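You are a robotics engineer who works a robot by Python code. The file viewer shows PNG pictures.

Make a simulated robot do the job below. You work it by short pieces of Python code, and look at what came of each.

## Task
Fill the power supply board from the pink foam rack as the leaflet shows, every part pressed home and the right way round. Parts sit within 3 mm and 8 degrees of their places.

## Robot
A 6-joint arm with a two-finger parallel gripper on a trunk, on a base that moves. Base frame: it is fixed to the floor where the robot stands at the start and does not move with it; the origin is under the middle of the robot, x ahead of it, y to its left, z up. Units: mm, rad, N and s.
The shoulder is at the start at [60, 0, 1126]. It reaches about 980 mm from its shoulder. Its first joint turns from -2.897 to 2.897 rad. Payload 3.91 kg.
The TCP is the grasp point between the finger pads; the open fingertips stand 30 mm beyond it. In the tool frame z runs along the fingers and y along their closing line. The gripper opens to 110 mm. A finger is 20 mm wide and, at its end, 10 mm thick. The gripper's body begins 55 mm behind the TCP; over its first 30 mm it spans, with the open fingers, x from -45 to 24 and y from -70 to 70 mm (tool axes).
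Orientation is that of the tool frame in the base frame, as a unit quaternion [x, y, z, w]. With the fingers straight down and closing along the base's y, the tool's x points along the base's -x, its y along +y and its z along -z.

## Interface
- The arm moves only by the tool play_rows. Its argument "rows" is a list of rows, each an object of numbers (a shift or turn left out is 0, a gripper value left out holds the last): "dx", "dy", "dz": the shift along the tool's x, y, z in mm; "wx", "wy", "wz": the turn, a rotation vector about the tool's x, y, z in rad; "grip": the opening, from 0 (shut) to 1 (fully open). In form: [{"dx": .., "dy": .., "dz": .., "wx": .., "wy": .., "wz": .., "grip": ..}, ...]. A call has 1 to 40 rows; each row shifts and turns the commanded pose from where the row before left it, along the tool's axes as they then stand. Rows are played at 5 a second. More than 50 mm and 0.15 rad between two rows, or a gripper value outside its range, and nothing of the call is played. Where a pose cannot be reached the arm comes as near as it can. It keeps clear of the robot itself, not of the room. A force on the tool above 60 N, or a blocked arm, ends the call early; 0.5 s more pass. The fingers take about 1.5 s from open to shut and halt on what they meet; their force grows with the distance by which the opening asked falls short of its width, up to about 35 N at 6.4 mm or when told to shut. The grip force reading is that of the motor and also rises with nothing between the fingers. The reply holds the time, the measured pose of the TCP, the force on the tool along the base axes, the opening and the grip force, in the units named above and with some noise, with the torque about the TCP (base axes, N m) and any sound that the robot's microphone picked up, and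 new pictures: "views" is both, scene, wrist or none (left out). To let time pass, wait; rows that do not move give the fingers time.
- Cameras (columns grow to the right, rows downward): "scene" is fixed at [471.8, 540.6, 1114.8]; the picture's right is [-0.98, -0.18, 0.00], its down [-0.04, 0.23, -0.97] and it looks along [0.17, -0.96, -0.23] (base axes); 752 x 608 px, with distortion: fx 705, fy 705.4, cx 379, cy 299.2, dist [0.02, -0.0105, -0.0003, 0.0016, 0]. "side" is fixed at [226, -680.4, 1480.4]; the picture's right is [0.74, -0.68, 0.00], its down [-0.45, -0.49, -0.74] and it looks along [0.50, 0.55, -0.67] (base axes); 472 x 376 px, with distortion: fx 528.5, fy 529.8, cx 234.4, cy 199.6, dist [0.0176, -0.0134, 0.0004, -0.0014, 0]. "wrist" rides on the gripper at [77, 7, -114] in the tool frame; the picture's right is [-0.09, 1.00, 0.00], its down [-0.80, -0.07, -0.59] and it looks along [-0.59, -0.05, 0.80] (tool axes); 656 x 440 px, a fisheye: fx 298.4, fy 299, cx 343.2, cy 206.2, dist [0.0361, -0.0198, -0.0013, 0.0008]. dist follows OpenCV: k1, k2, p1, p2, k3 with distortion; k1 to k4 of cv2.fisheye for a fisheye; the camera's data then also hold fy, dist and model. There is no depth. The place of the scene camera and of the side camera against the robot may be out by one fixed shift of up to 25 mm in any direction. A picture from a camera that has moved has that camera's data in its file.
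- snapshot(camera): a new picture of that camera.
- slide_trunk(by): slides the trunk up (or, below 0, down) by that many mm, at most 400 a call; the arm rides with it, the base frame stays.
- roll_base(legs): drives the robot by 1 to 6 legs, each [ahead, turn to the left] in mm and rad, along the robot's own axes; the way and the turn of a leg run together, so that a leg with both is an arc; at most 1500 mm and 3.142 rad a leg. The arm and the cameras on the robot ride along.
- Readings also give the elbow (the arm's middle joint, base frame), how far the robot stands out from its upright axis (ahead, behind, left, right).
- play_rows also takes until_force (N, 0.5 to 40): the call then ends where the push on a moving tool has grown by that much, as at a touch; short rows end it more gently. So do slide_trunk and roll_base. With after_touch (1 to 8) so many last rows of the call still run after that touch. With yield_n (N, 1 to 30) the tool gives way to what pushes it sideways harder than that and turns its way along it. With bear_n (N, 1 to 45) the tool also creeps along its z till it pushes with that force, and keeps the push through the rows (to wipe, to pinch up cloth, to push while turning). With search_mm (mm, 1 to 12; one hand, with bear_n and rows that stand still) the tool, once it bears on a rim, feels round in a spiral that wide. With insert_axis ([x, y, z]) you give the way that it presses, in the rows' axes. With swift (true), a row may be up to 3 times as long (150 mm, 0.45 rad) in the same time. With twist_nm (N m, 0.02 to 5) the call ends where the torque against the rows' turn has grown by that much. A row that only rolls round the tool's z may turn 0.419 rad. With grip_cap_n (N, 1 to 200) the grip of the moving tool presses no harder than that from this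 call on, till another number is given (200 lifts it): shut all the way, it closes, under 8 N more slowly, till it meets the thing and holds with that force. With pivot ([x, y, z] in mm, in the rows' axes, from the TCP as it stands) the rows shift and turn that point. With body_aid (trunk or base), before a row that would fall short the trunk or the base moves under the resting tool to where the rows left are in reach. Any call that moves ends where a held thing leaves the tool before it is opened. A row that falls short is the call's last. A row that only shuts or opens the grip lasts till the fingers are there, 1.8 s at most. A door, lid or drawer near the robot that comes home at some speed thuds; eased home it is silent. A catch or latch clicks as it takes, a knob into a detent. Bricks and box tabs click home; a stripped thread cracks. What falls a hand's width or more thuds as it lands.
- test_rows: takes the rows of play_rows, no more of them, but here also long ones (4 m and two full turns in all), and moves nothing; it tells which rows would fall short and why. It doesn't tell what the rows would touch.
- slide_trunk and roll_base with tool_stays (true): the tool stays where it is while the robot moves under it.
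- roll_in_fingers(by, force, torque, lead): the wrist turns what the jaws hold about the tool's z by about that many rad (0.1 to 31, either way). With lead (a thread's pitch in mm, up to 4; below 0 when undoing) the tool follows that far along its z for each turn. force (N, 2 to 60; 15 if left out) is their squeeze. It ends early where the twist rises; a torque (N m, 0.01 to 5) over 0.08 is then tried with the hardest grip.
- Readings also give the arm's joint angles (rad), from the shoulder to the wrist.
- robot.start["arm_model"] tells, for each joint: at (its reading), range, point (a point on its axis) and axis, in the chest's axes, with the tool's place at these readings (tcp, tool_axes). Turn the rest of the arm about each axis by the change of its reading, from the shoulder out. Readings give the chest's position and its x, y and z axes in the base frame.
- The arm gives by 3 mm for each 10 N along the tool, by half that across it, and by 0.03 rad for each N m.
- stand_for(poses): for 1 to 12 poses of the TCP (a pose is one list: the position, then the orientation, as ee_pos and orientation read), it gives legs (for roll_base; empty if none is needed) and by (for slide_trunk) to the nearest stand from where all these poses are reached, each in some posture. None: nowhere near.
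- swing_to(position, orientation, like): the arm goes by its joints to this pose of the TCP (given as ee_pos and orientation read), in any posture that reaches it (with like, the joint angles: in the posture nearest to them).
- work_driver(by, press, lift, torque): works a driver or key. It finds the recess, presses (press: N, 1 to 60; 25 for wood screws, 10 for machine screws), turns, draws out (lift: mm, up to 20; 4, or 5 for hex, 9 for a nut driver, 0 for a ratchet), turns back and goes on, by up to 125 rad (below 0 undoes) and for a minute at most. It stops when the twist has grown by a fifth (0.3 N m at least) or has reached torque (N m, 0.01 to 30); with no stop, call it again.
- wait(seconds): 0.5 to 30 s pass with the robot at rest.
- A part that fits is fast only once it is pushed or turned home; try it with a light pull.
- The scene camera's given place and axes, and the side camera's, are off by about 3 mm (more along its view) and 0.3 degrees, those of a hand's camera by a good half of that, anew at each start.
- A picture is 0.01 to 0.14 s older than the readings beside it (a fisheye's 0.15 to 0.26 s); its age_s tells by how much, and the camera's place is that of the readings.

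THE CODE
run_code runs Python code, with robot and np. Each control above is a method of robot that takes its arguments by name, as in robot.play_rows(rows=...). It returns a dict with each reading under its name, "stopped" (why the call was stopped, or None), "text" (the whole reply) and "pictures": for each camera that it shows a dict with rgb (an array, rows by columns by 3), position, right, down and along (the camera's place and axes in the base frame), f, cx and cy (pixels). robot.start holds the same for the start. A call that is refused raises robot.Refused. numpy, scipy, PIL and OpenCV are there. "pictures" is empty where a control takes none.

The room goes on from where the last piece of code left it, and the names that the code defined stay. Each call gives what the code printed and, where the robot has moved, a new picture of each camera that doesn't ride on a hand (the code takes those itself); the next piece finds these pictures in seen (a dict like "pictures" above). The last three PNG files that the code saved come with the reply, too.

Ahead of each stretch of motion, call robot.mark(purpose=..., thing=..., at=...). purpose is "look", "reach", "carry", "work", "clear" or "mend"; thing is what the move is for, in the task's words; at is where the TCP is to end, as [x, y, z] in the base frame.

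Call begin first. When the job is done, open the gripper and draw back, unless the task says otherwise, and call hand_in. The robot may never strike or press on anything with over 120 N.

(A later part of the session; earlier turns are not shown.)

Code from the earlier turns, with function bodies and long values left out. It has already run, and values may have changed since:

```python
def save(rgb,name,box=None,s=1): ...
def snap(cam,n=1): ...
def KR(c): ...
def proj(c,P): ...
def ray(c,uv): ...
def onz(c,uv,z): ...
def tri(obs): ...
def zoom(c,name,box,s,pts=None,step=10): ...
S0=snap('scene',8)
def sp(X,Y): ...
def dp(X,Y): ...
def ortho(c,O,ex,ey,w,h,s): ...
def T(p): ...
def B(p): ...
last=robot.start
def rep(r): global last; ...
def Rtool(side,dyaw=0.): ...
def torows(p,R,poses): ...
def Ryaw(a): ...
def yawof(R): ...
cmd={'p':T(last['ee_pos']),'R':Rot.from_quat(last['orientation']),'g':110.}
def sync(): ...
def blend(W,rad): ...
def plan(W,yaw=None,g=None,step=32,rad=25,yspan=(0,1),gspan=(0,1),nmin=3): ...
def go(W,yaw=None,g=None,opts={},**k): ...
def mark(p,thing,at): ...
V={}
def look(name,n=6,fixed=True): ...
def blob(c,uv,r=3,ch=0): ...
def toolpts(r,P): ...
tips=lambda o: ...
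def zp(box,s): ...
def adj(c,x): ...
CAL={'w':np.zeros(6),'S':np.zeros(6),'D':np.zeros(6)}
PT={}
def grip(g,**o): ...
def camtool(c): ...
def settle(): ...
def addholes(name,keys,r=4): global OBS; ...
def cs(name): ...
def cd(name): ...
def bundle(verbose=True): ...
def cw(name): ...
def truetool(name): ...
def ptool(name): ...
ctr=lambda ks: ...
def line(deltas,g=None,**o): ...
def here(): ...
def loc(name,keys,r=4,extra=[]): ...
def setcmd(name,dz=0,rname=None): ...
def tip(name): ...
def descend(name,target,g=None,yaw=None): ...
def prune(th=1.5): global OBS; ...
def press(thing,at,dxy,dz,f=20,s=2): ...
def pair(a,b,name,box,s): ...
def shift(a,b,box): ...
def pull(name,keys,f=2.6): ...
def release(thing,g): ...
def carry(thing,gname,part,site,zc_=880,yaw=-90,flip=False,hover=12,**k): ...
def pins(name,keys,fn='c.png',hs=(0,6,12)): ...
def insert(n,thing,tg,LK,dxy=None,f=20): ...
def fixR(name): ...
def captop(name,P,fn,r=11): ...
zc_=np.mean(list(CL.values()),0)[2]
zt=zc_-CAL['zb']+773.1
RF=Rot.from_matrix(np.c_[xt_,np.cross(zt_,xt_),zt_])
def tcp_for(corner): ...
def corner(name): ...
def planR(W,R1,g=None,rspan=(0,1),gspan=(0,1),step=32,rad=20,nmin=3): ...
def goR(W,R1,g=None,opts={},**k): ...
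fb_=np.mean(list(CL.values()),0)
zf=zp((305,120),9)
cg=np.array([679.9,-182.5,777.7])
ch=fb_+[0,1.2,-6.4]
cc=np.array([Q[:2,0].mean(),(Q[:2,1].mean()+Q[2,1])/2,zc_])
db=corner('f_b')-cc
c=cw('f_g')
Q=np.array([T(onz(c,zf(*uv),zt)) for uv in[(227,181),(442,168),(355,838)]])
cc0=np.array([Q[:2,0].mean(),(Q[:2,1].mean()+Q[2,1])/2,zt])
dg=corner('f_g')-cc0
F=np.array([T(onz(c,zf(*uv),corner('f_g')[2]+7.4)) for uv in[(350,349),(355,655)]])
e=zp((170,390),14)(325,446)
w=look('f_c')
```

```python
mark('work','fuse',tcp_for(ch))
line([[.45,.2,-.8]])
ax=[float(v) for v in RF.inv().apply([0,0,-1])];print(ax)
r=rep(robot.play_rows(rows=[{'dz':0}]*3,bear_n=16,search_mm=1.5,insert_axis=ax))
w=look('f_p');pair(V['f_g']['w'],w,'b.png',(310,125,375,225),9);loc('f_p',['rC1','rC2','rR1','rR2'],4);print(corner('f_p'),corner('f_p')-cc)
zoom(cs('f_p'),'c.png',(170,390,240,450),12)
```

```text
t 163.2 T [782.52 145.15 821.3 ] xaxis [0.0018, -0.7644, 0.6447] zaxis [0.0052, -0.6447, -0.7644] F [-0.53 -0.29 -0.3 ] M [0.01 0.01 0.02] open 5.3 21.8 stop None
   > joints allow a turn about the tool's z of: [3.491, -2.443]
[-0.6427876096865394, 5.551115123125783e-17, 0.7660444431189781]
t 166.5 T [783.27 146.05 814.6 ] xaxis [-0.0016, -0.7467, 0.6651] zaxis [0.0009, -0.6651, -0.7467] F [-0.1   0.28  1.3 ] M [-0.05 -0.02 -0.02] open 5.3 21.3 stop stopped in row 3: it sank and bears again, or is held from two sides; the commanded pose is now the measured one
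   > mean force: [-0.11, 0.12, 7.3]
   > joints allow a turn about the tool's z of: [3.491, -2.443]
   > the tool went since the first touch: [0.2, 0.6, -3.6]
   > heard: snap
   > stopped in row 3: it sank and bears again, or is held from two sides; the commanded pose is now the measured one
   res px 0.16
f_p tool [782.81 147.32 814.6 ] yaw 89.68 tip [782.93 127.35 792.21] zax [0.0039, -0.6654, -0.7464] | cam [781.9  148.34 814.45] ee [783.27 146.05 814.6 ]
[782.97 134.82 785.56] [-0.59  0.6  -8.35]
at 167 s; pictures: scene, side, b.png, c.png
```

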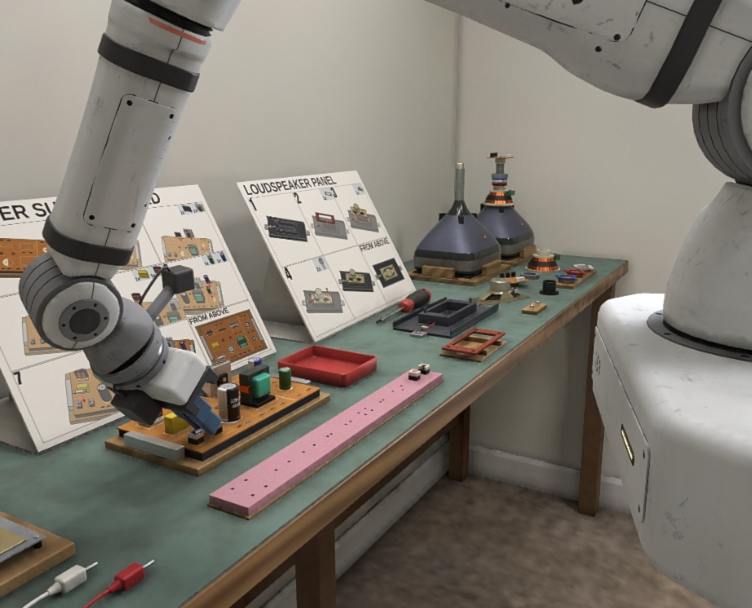

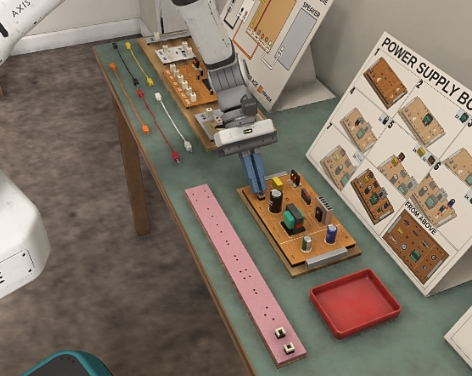

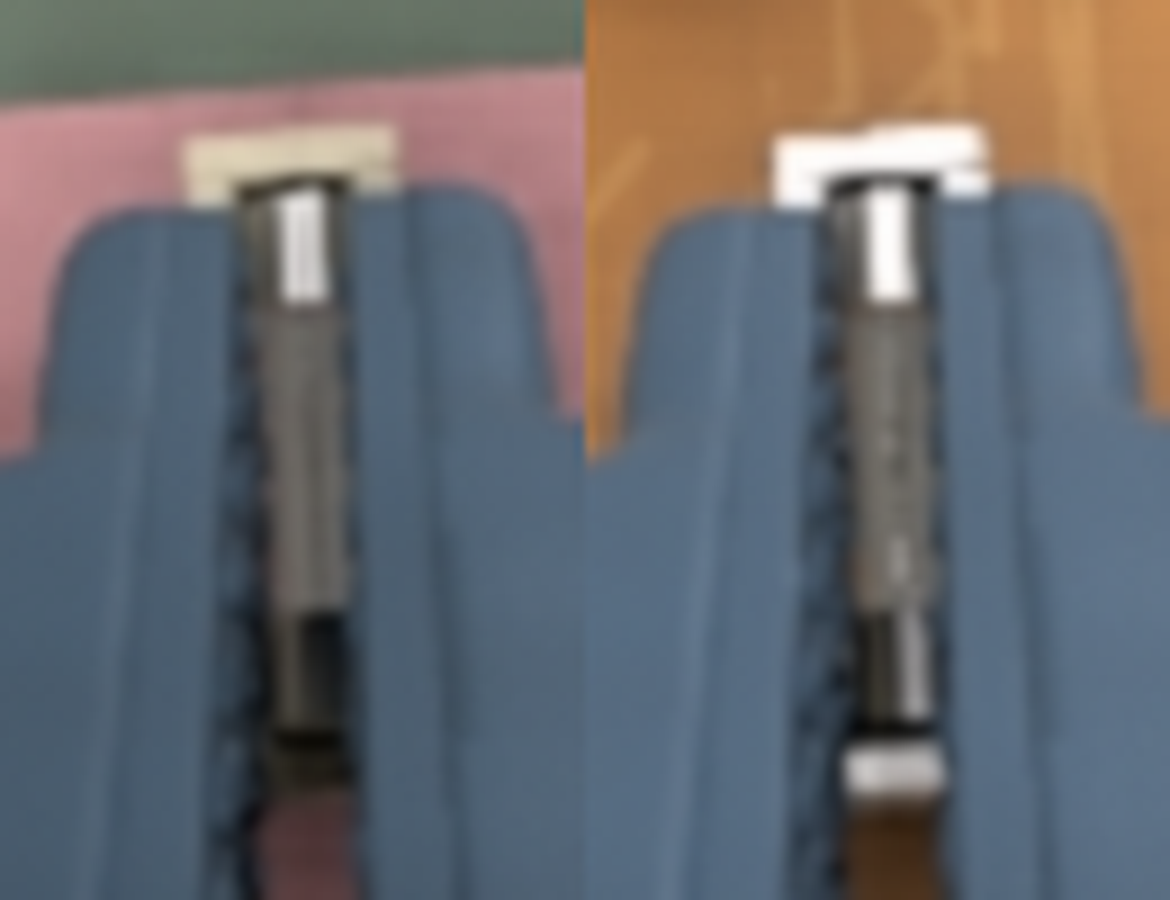

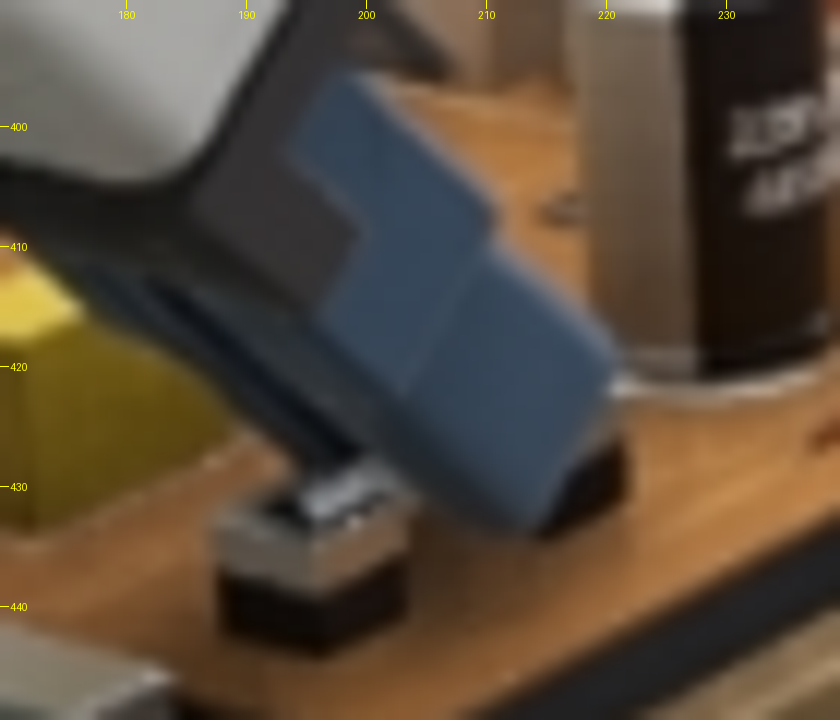

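```python
setcmd('f_p')
line([[0,0,.75]]*2+[[0,0,0]]*2)
w=look('f_q');print(shift(V['f_p']['w'],w,(328,134,357,146)),shift(V['f_p']['s'],V['f_q']['s'],(198,408,222,434)))
```

```text
t 167.4 T [783.46 146.12 814.7 ] xaxis [-0.0006, -0.7481, 0.6636] zaxis [-0.0005, -0.6636, -0.7481] F [-2.31 -1.88 -1.3 ] M [-0.03  0.05 -0.03] open 5.3 21.6 stop None
   > mean force: [-2.23, -0.25, -1.6]
   > joints allow a turn about the tool's z of: [3.491, -2.443]
(array([-0.03, -0.04]), 0.999) (array([ 0.  , -0.07]), 0.995)
at 167 s; pictures: scene, side
```

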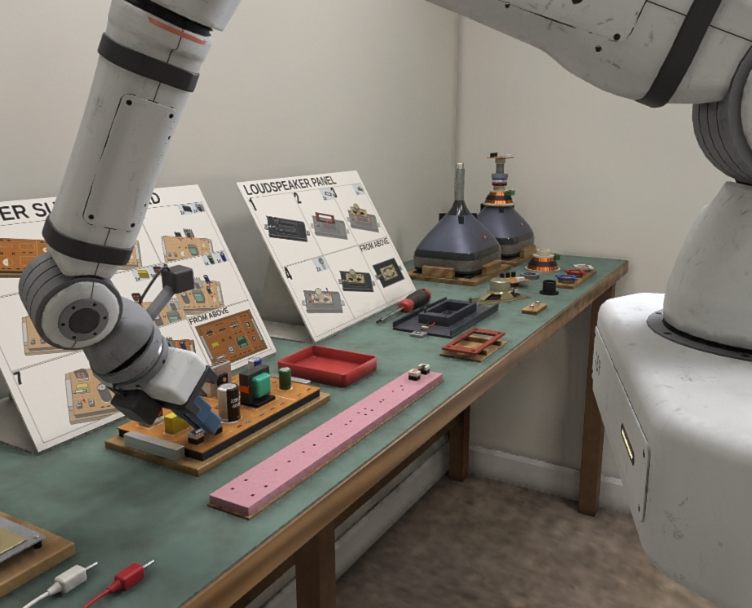

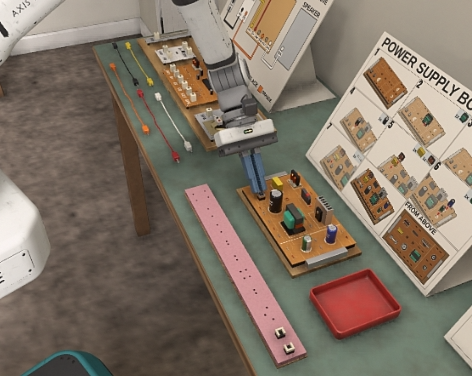

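```python
end=[690,90,950]
mark('clear','fuse',end)
grip(16)
p=cmd['p']
goR([[p[0],p[1],905],end],Ryaw(90),110,rspan=(.3,1),gspan=(.45,1),rad=40);settle()
w=look('end',8);save(w['rgb'],'a.png',None,2)
zoom(V['end']['s'],'b.png',(100,340,340,480),6);zoom(V['end']['d'],'c.png',(230,160,370,285),8)
```

```text
t 168.2 T [784.18 146.48 816.7 ] xaxis [-0.0006, -0.7481, 0.6636] zaxis [-0.0005, -0.6636, -0.7481] F [0.11 0.89 0.  ] M [ 0.01  0.03 -0.03] open 16.3 0.1 stop None
   > mean force: [-1.35, 0.12, -0.9]
   > joints allow a turn about the tool's z of: [3.491, -2.443]
t 171.1 T [690.25  88.71 951.  ] xaxis [-0.0032, -1.0, 0.0018] zaxis [0.0061, -0.0018, -1.0] F [-0.85  0.02  0.4 ] M [ 0.01  0.01 -0.02] open 110.2 0.0 stop None
   > joints allow a turn about the tool's z of: [4.538, -1.396]
t 171.6 T [690.56  89.03 950.8 ] xaxis [-0.0032, -1.0, 0.0023] zaxis [0.0033, -0.0023, -1.0] F [-0.21 -0.6   0.2 ] M [ 0.01  0.   -0.03] open 110.2 0.1 stop None
   > mean force: [0.13, 0.07, 0.37]
at 172 s; pictures: scene, side, a.png, b.png, c.png
```

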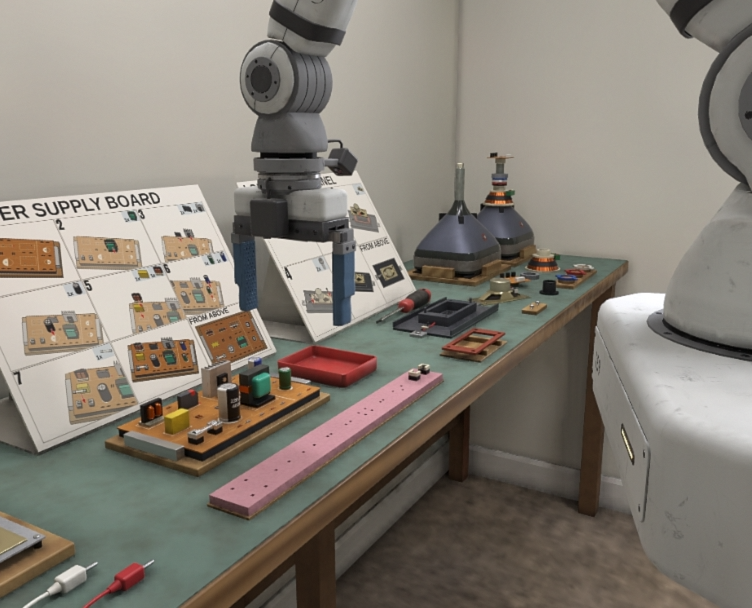

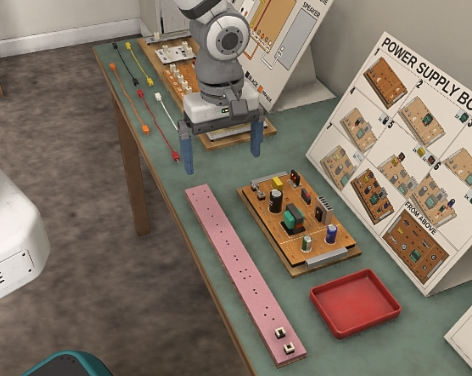

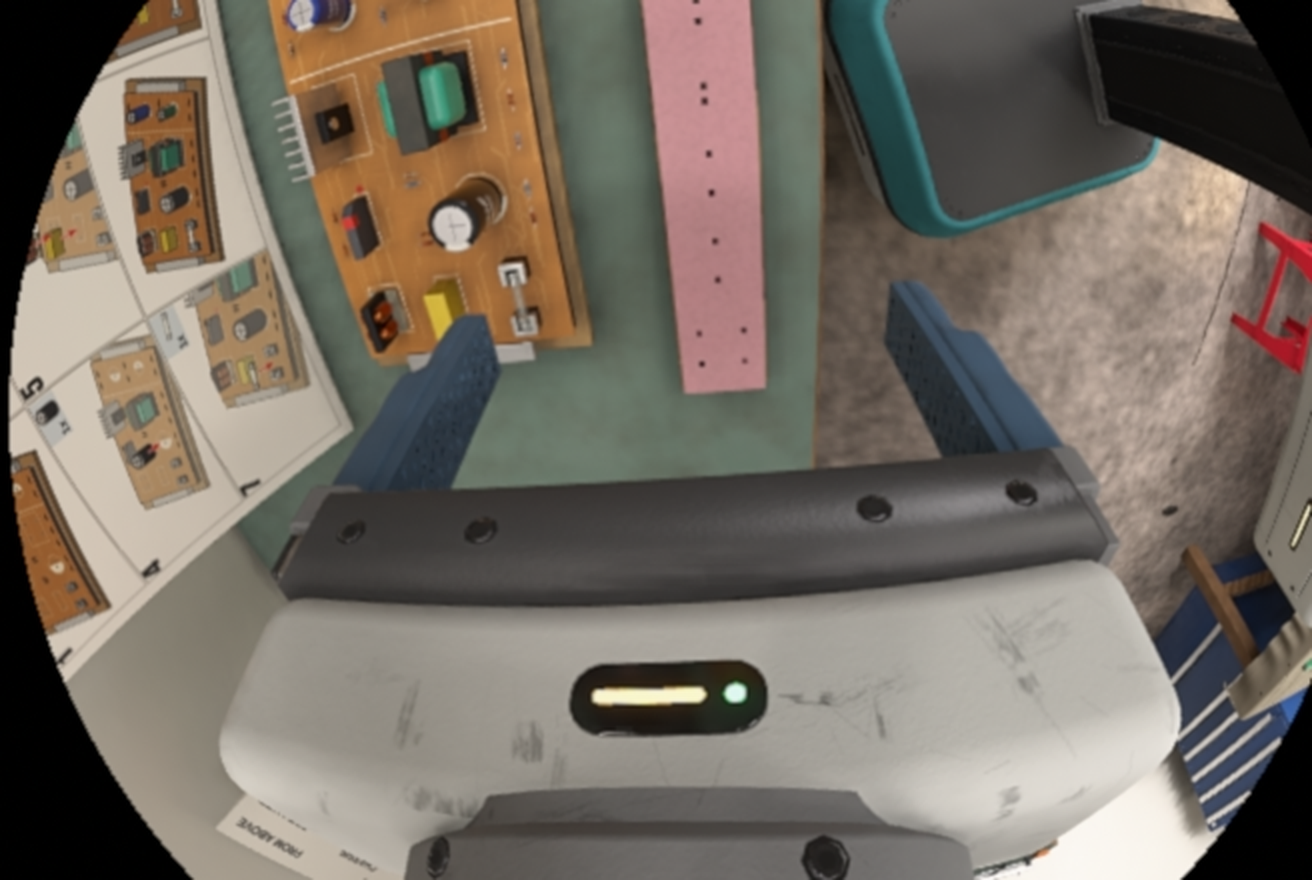

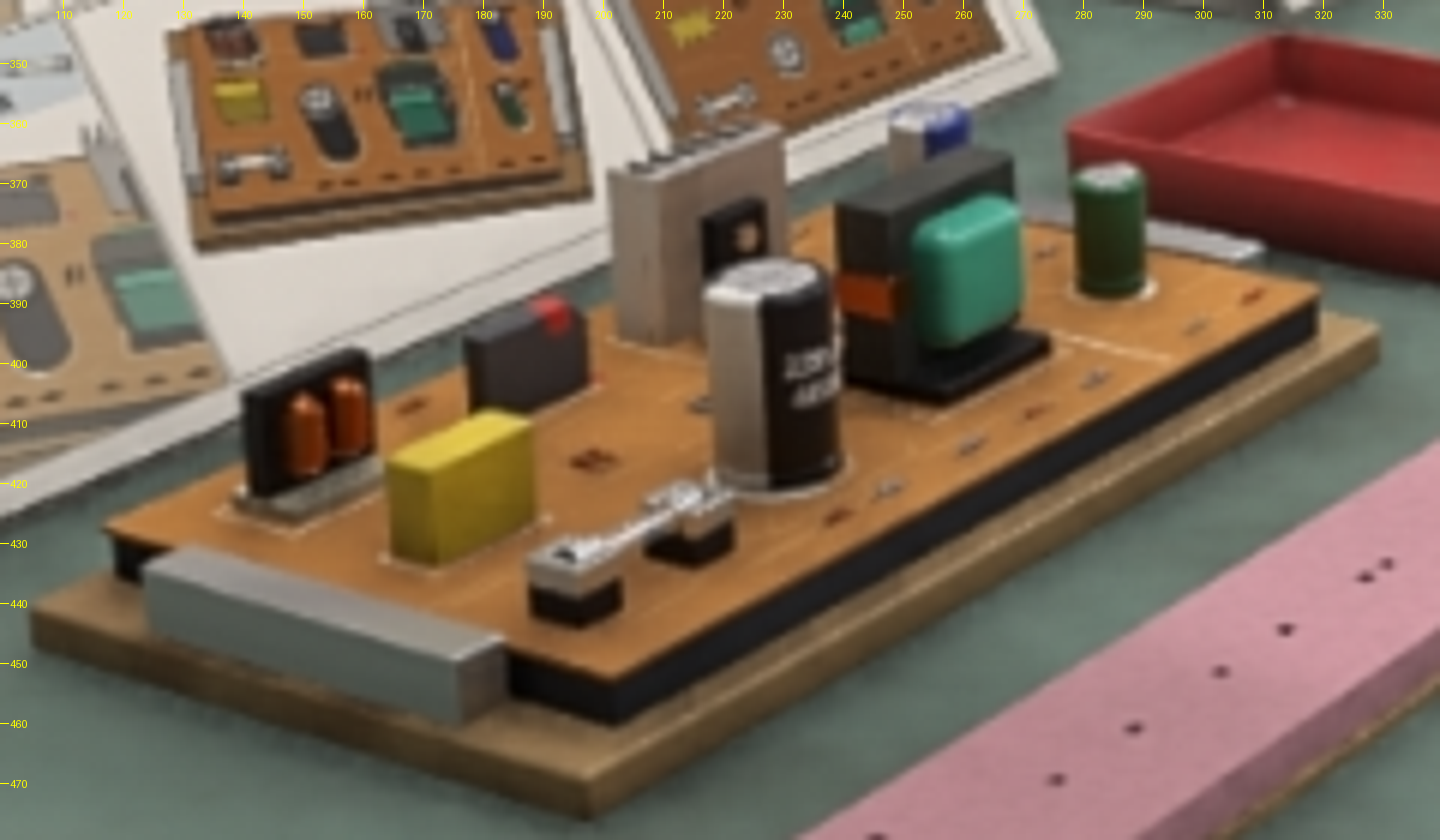

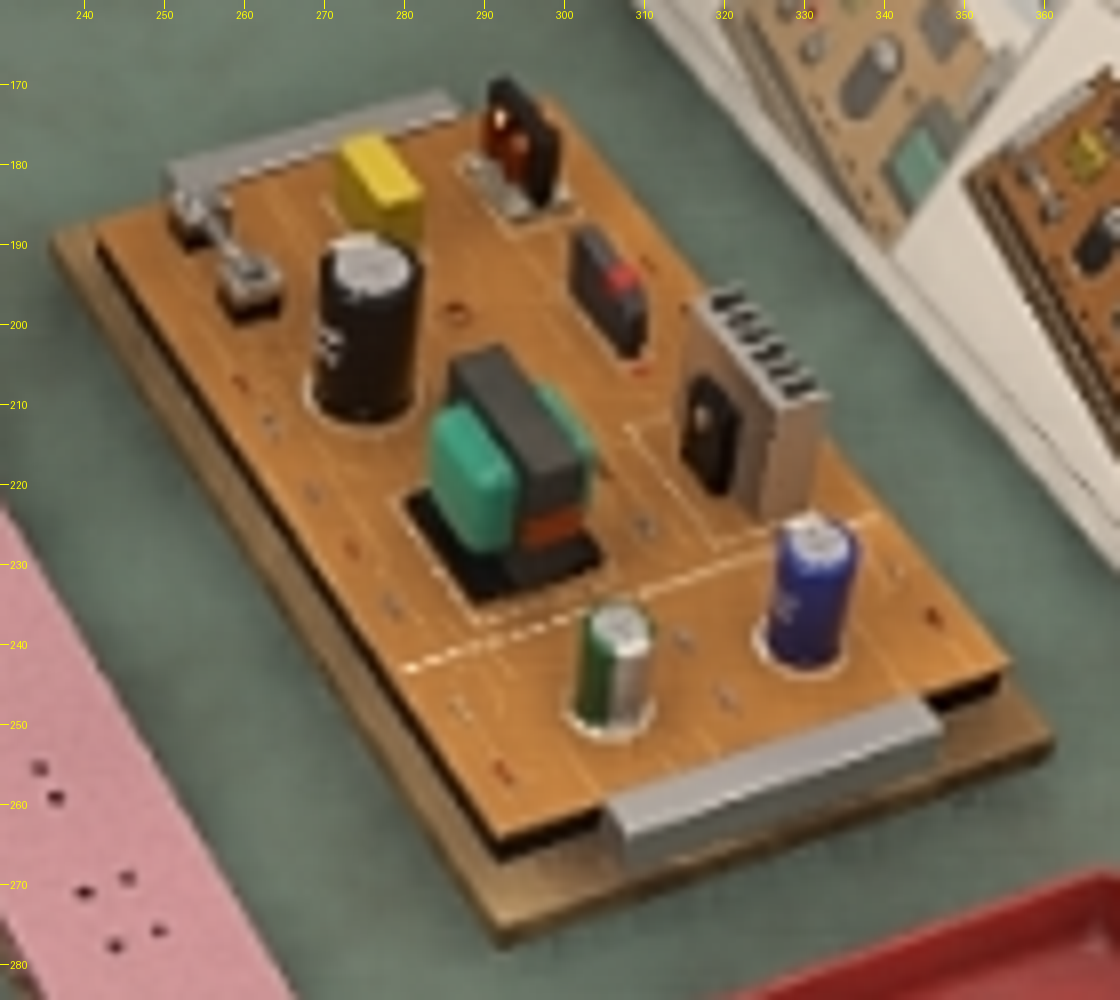

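```python
zs=zp((100,340),6);zd=zp((230,160),8);dzb=CAL['zb']-773.15
for k,a,b_,site,top in [('big',(768,275),(373,268),['C1','C2'],'bigtop'),('green',(1110,177),(621,624),['G1','G2'],'gtop'),('blue',(929,112),(817,540),['B1','B2'],'btop'),('yellow',(461,440),(379,168),['Y1','Y2'],'ytop'),('transformer',(924,181),(519,414),['T1','T2','T3','T4'],'ttop'),('choke',(306,371),(523,105),['K1','K2','K3','K4'],'kA')]:
    P=T(tri([(cs('end'),zs(*a)),(cd('end'),zd(*b_))])[0]);print(k,P-np.r_[ctr(site)[:2],PT[top][2]+dzb])
print('heat sink',shift(V['h_p']['s'],V['end']['s'],(200,385,215,400)),'rectifier',shift(V['r_p']['s'],V['h_h']['s'],(173,405,183,414)),'board',shift(S0,V['end']['s'],(150,445,215,480)),'rack',shift(S0,V['end']['s'],(205,500,265,525)))
zoom(V['end']['w'],'a.png',(240,120,285,175),16)
```

```text
big [ 0.35 -0.39  0.1 ]
green [ 0.1  -0.35 -0.08]
blue [-0.86  0.13  0.37]
yellow [-0.37 -0.03  0.24]
transformer [ 0.76 -0.64 -0.6 ]
choke [-0.55  0.54  0.23]
heat sink (array([ 1.4 , -1.97]), 0.727) rectifier (array([-0.08, -0.09]), 0.984) board (array([0.  , 0.08]), 0.992) rack (array([0.04, 0.36]), 0.93)
at 172 s; pictures: a.png
```

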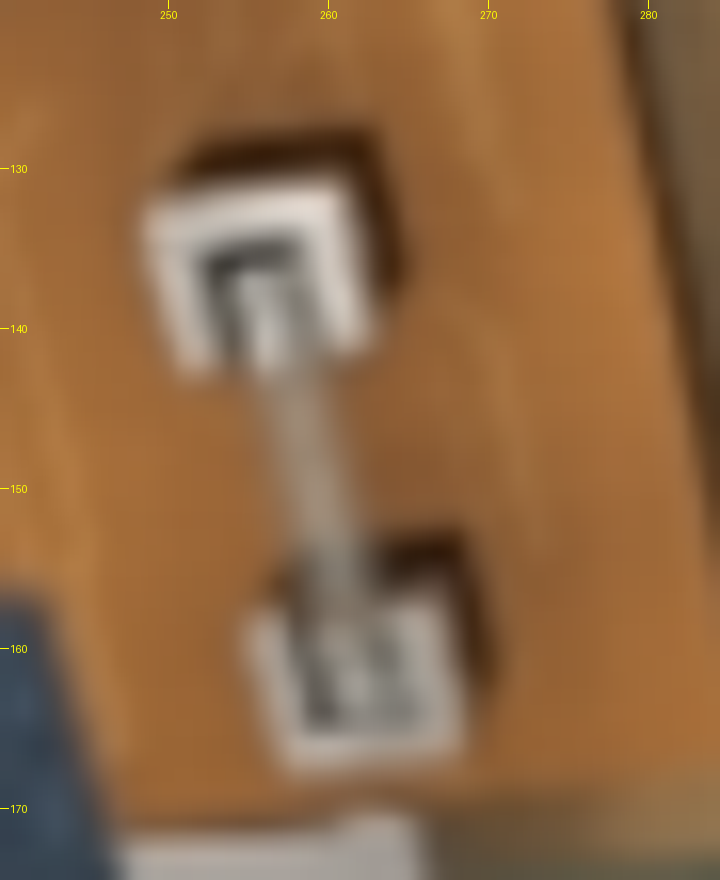

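```python
off=ctr(['H1','H2','H3'])-ctr(['rH1','rH2','rH3'])
for k,a,b_ in [('hs1',(657,180),(692,297)),('hs2',(785,128),(768,410))]:
    print(k,T(tri([(cs('end'),zs(*a)),(cd('end'),zd(*b_))])[0])-PT[k]-off)
print(shift(V['c_h']['s'],V['end']['s'],(200,362,232,380)))
pair(V['h_p']['s'],V['end']['s'],'a.png',(190,355,245,410),12)
```

```text
hs1 [ 0.46 -0.31  0.75]
hs2 [-1.14  0.49 -0.04]
(array([0.04, 0.  ]), 0.998)
at 172 s; pictures: a.png
```

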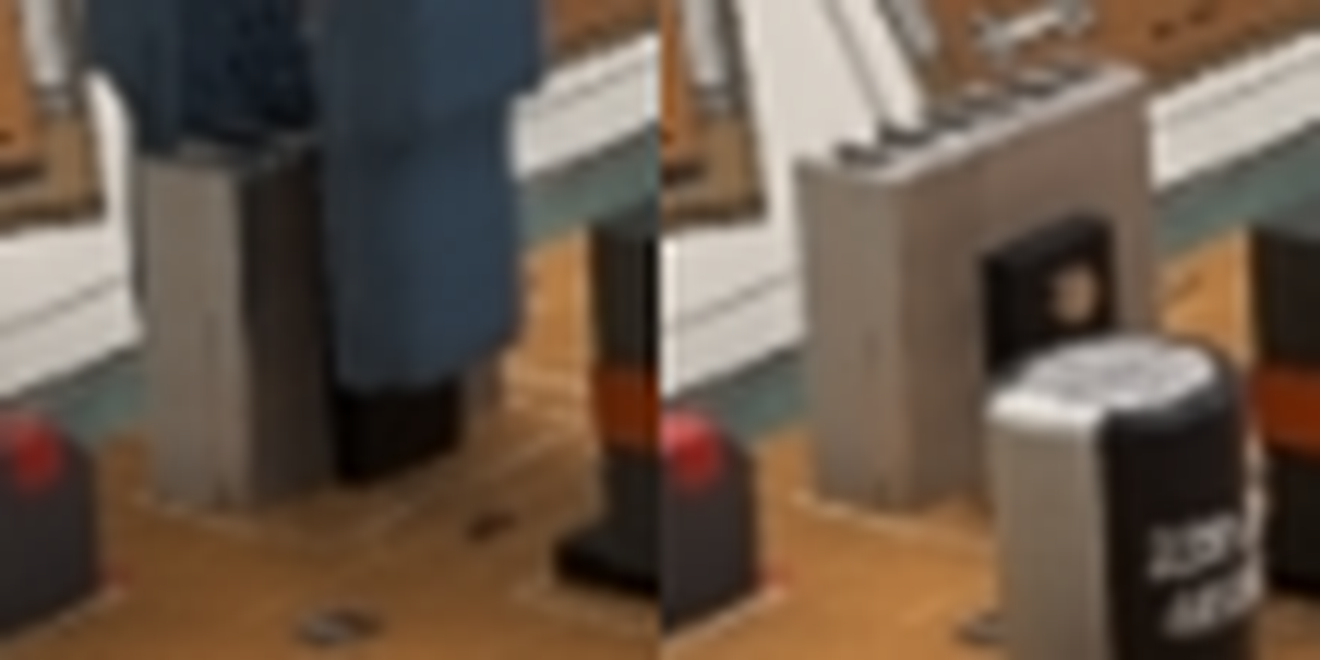

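Request:
hand_in()

```text
Handed in.
```

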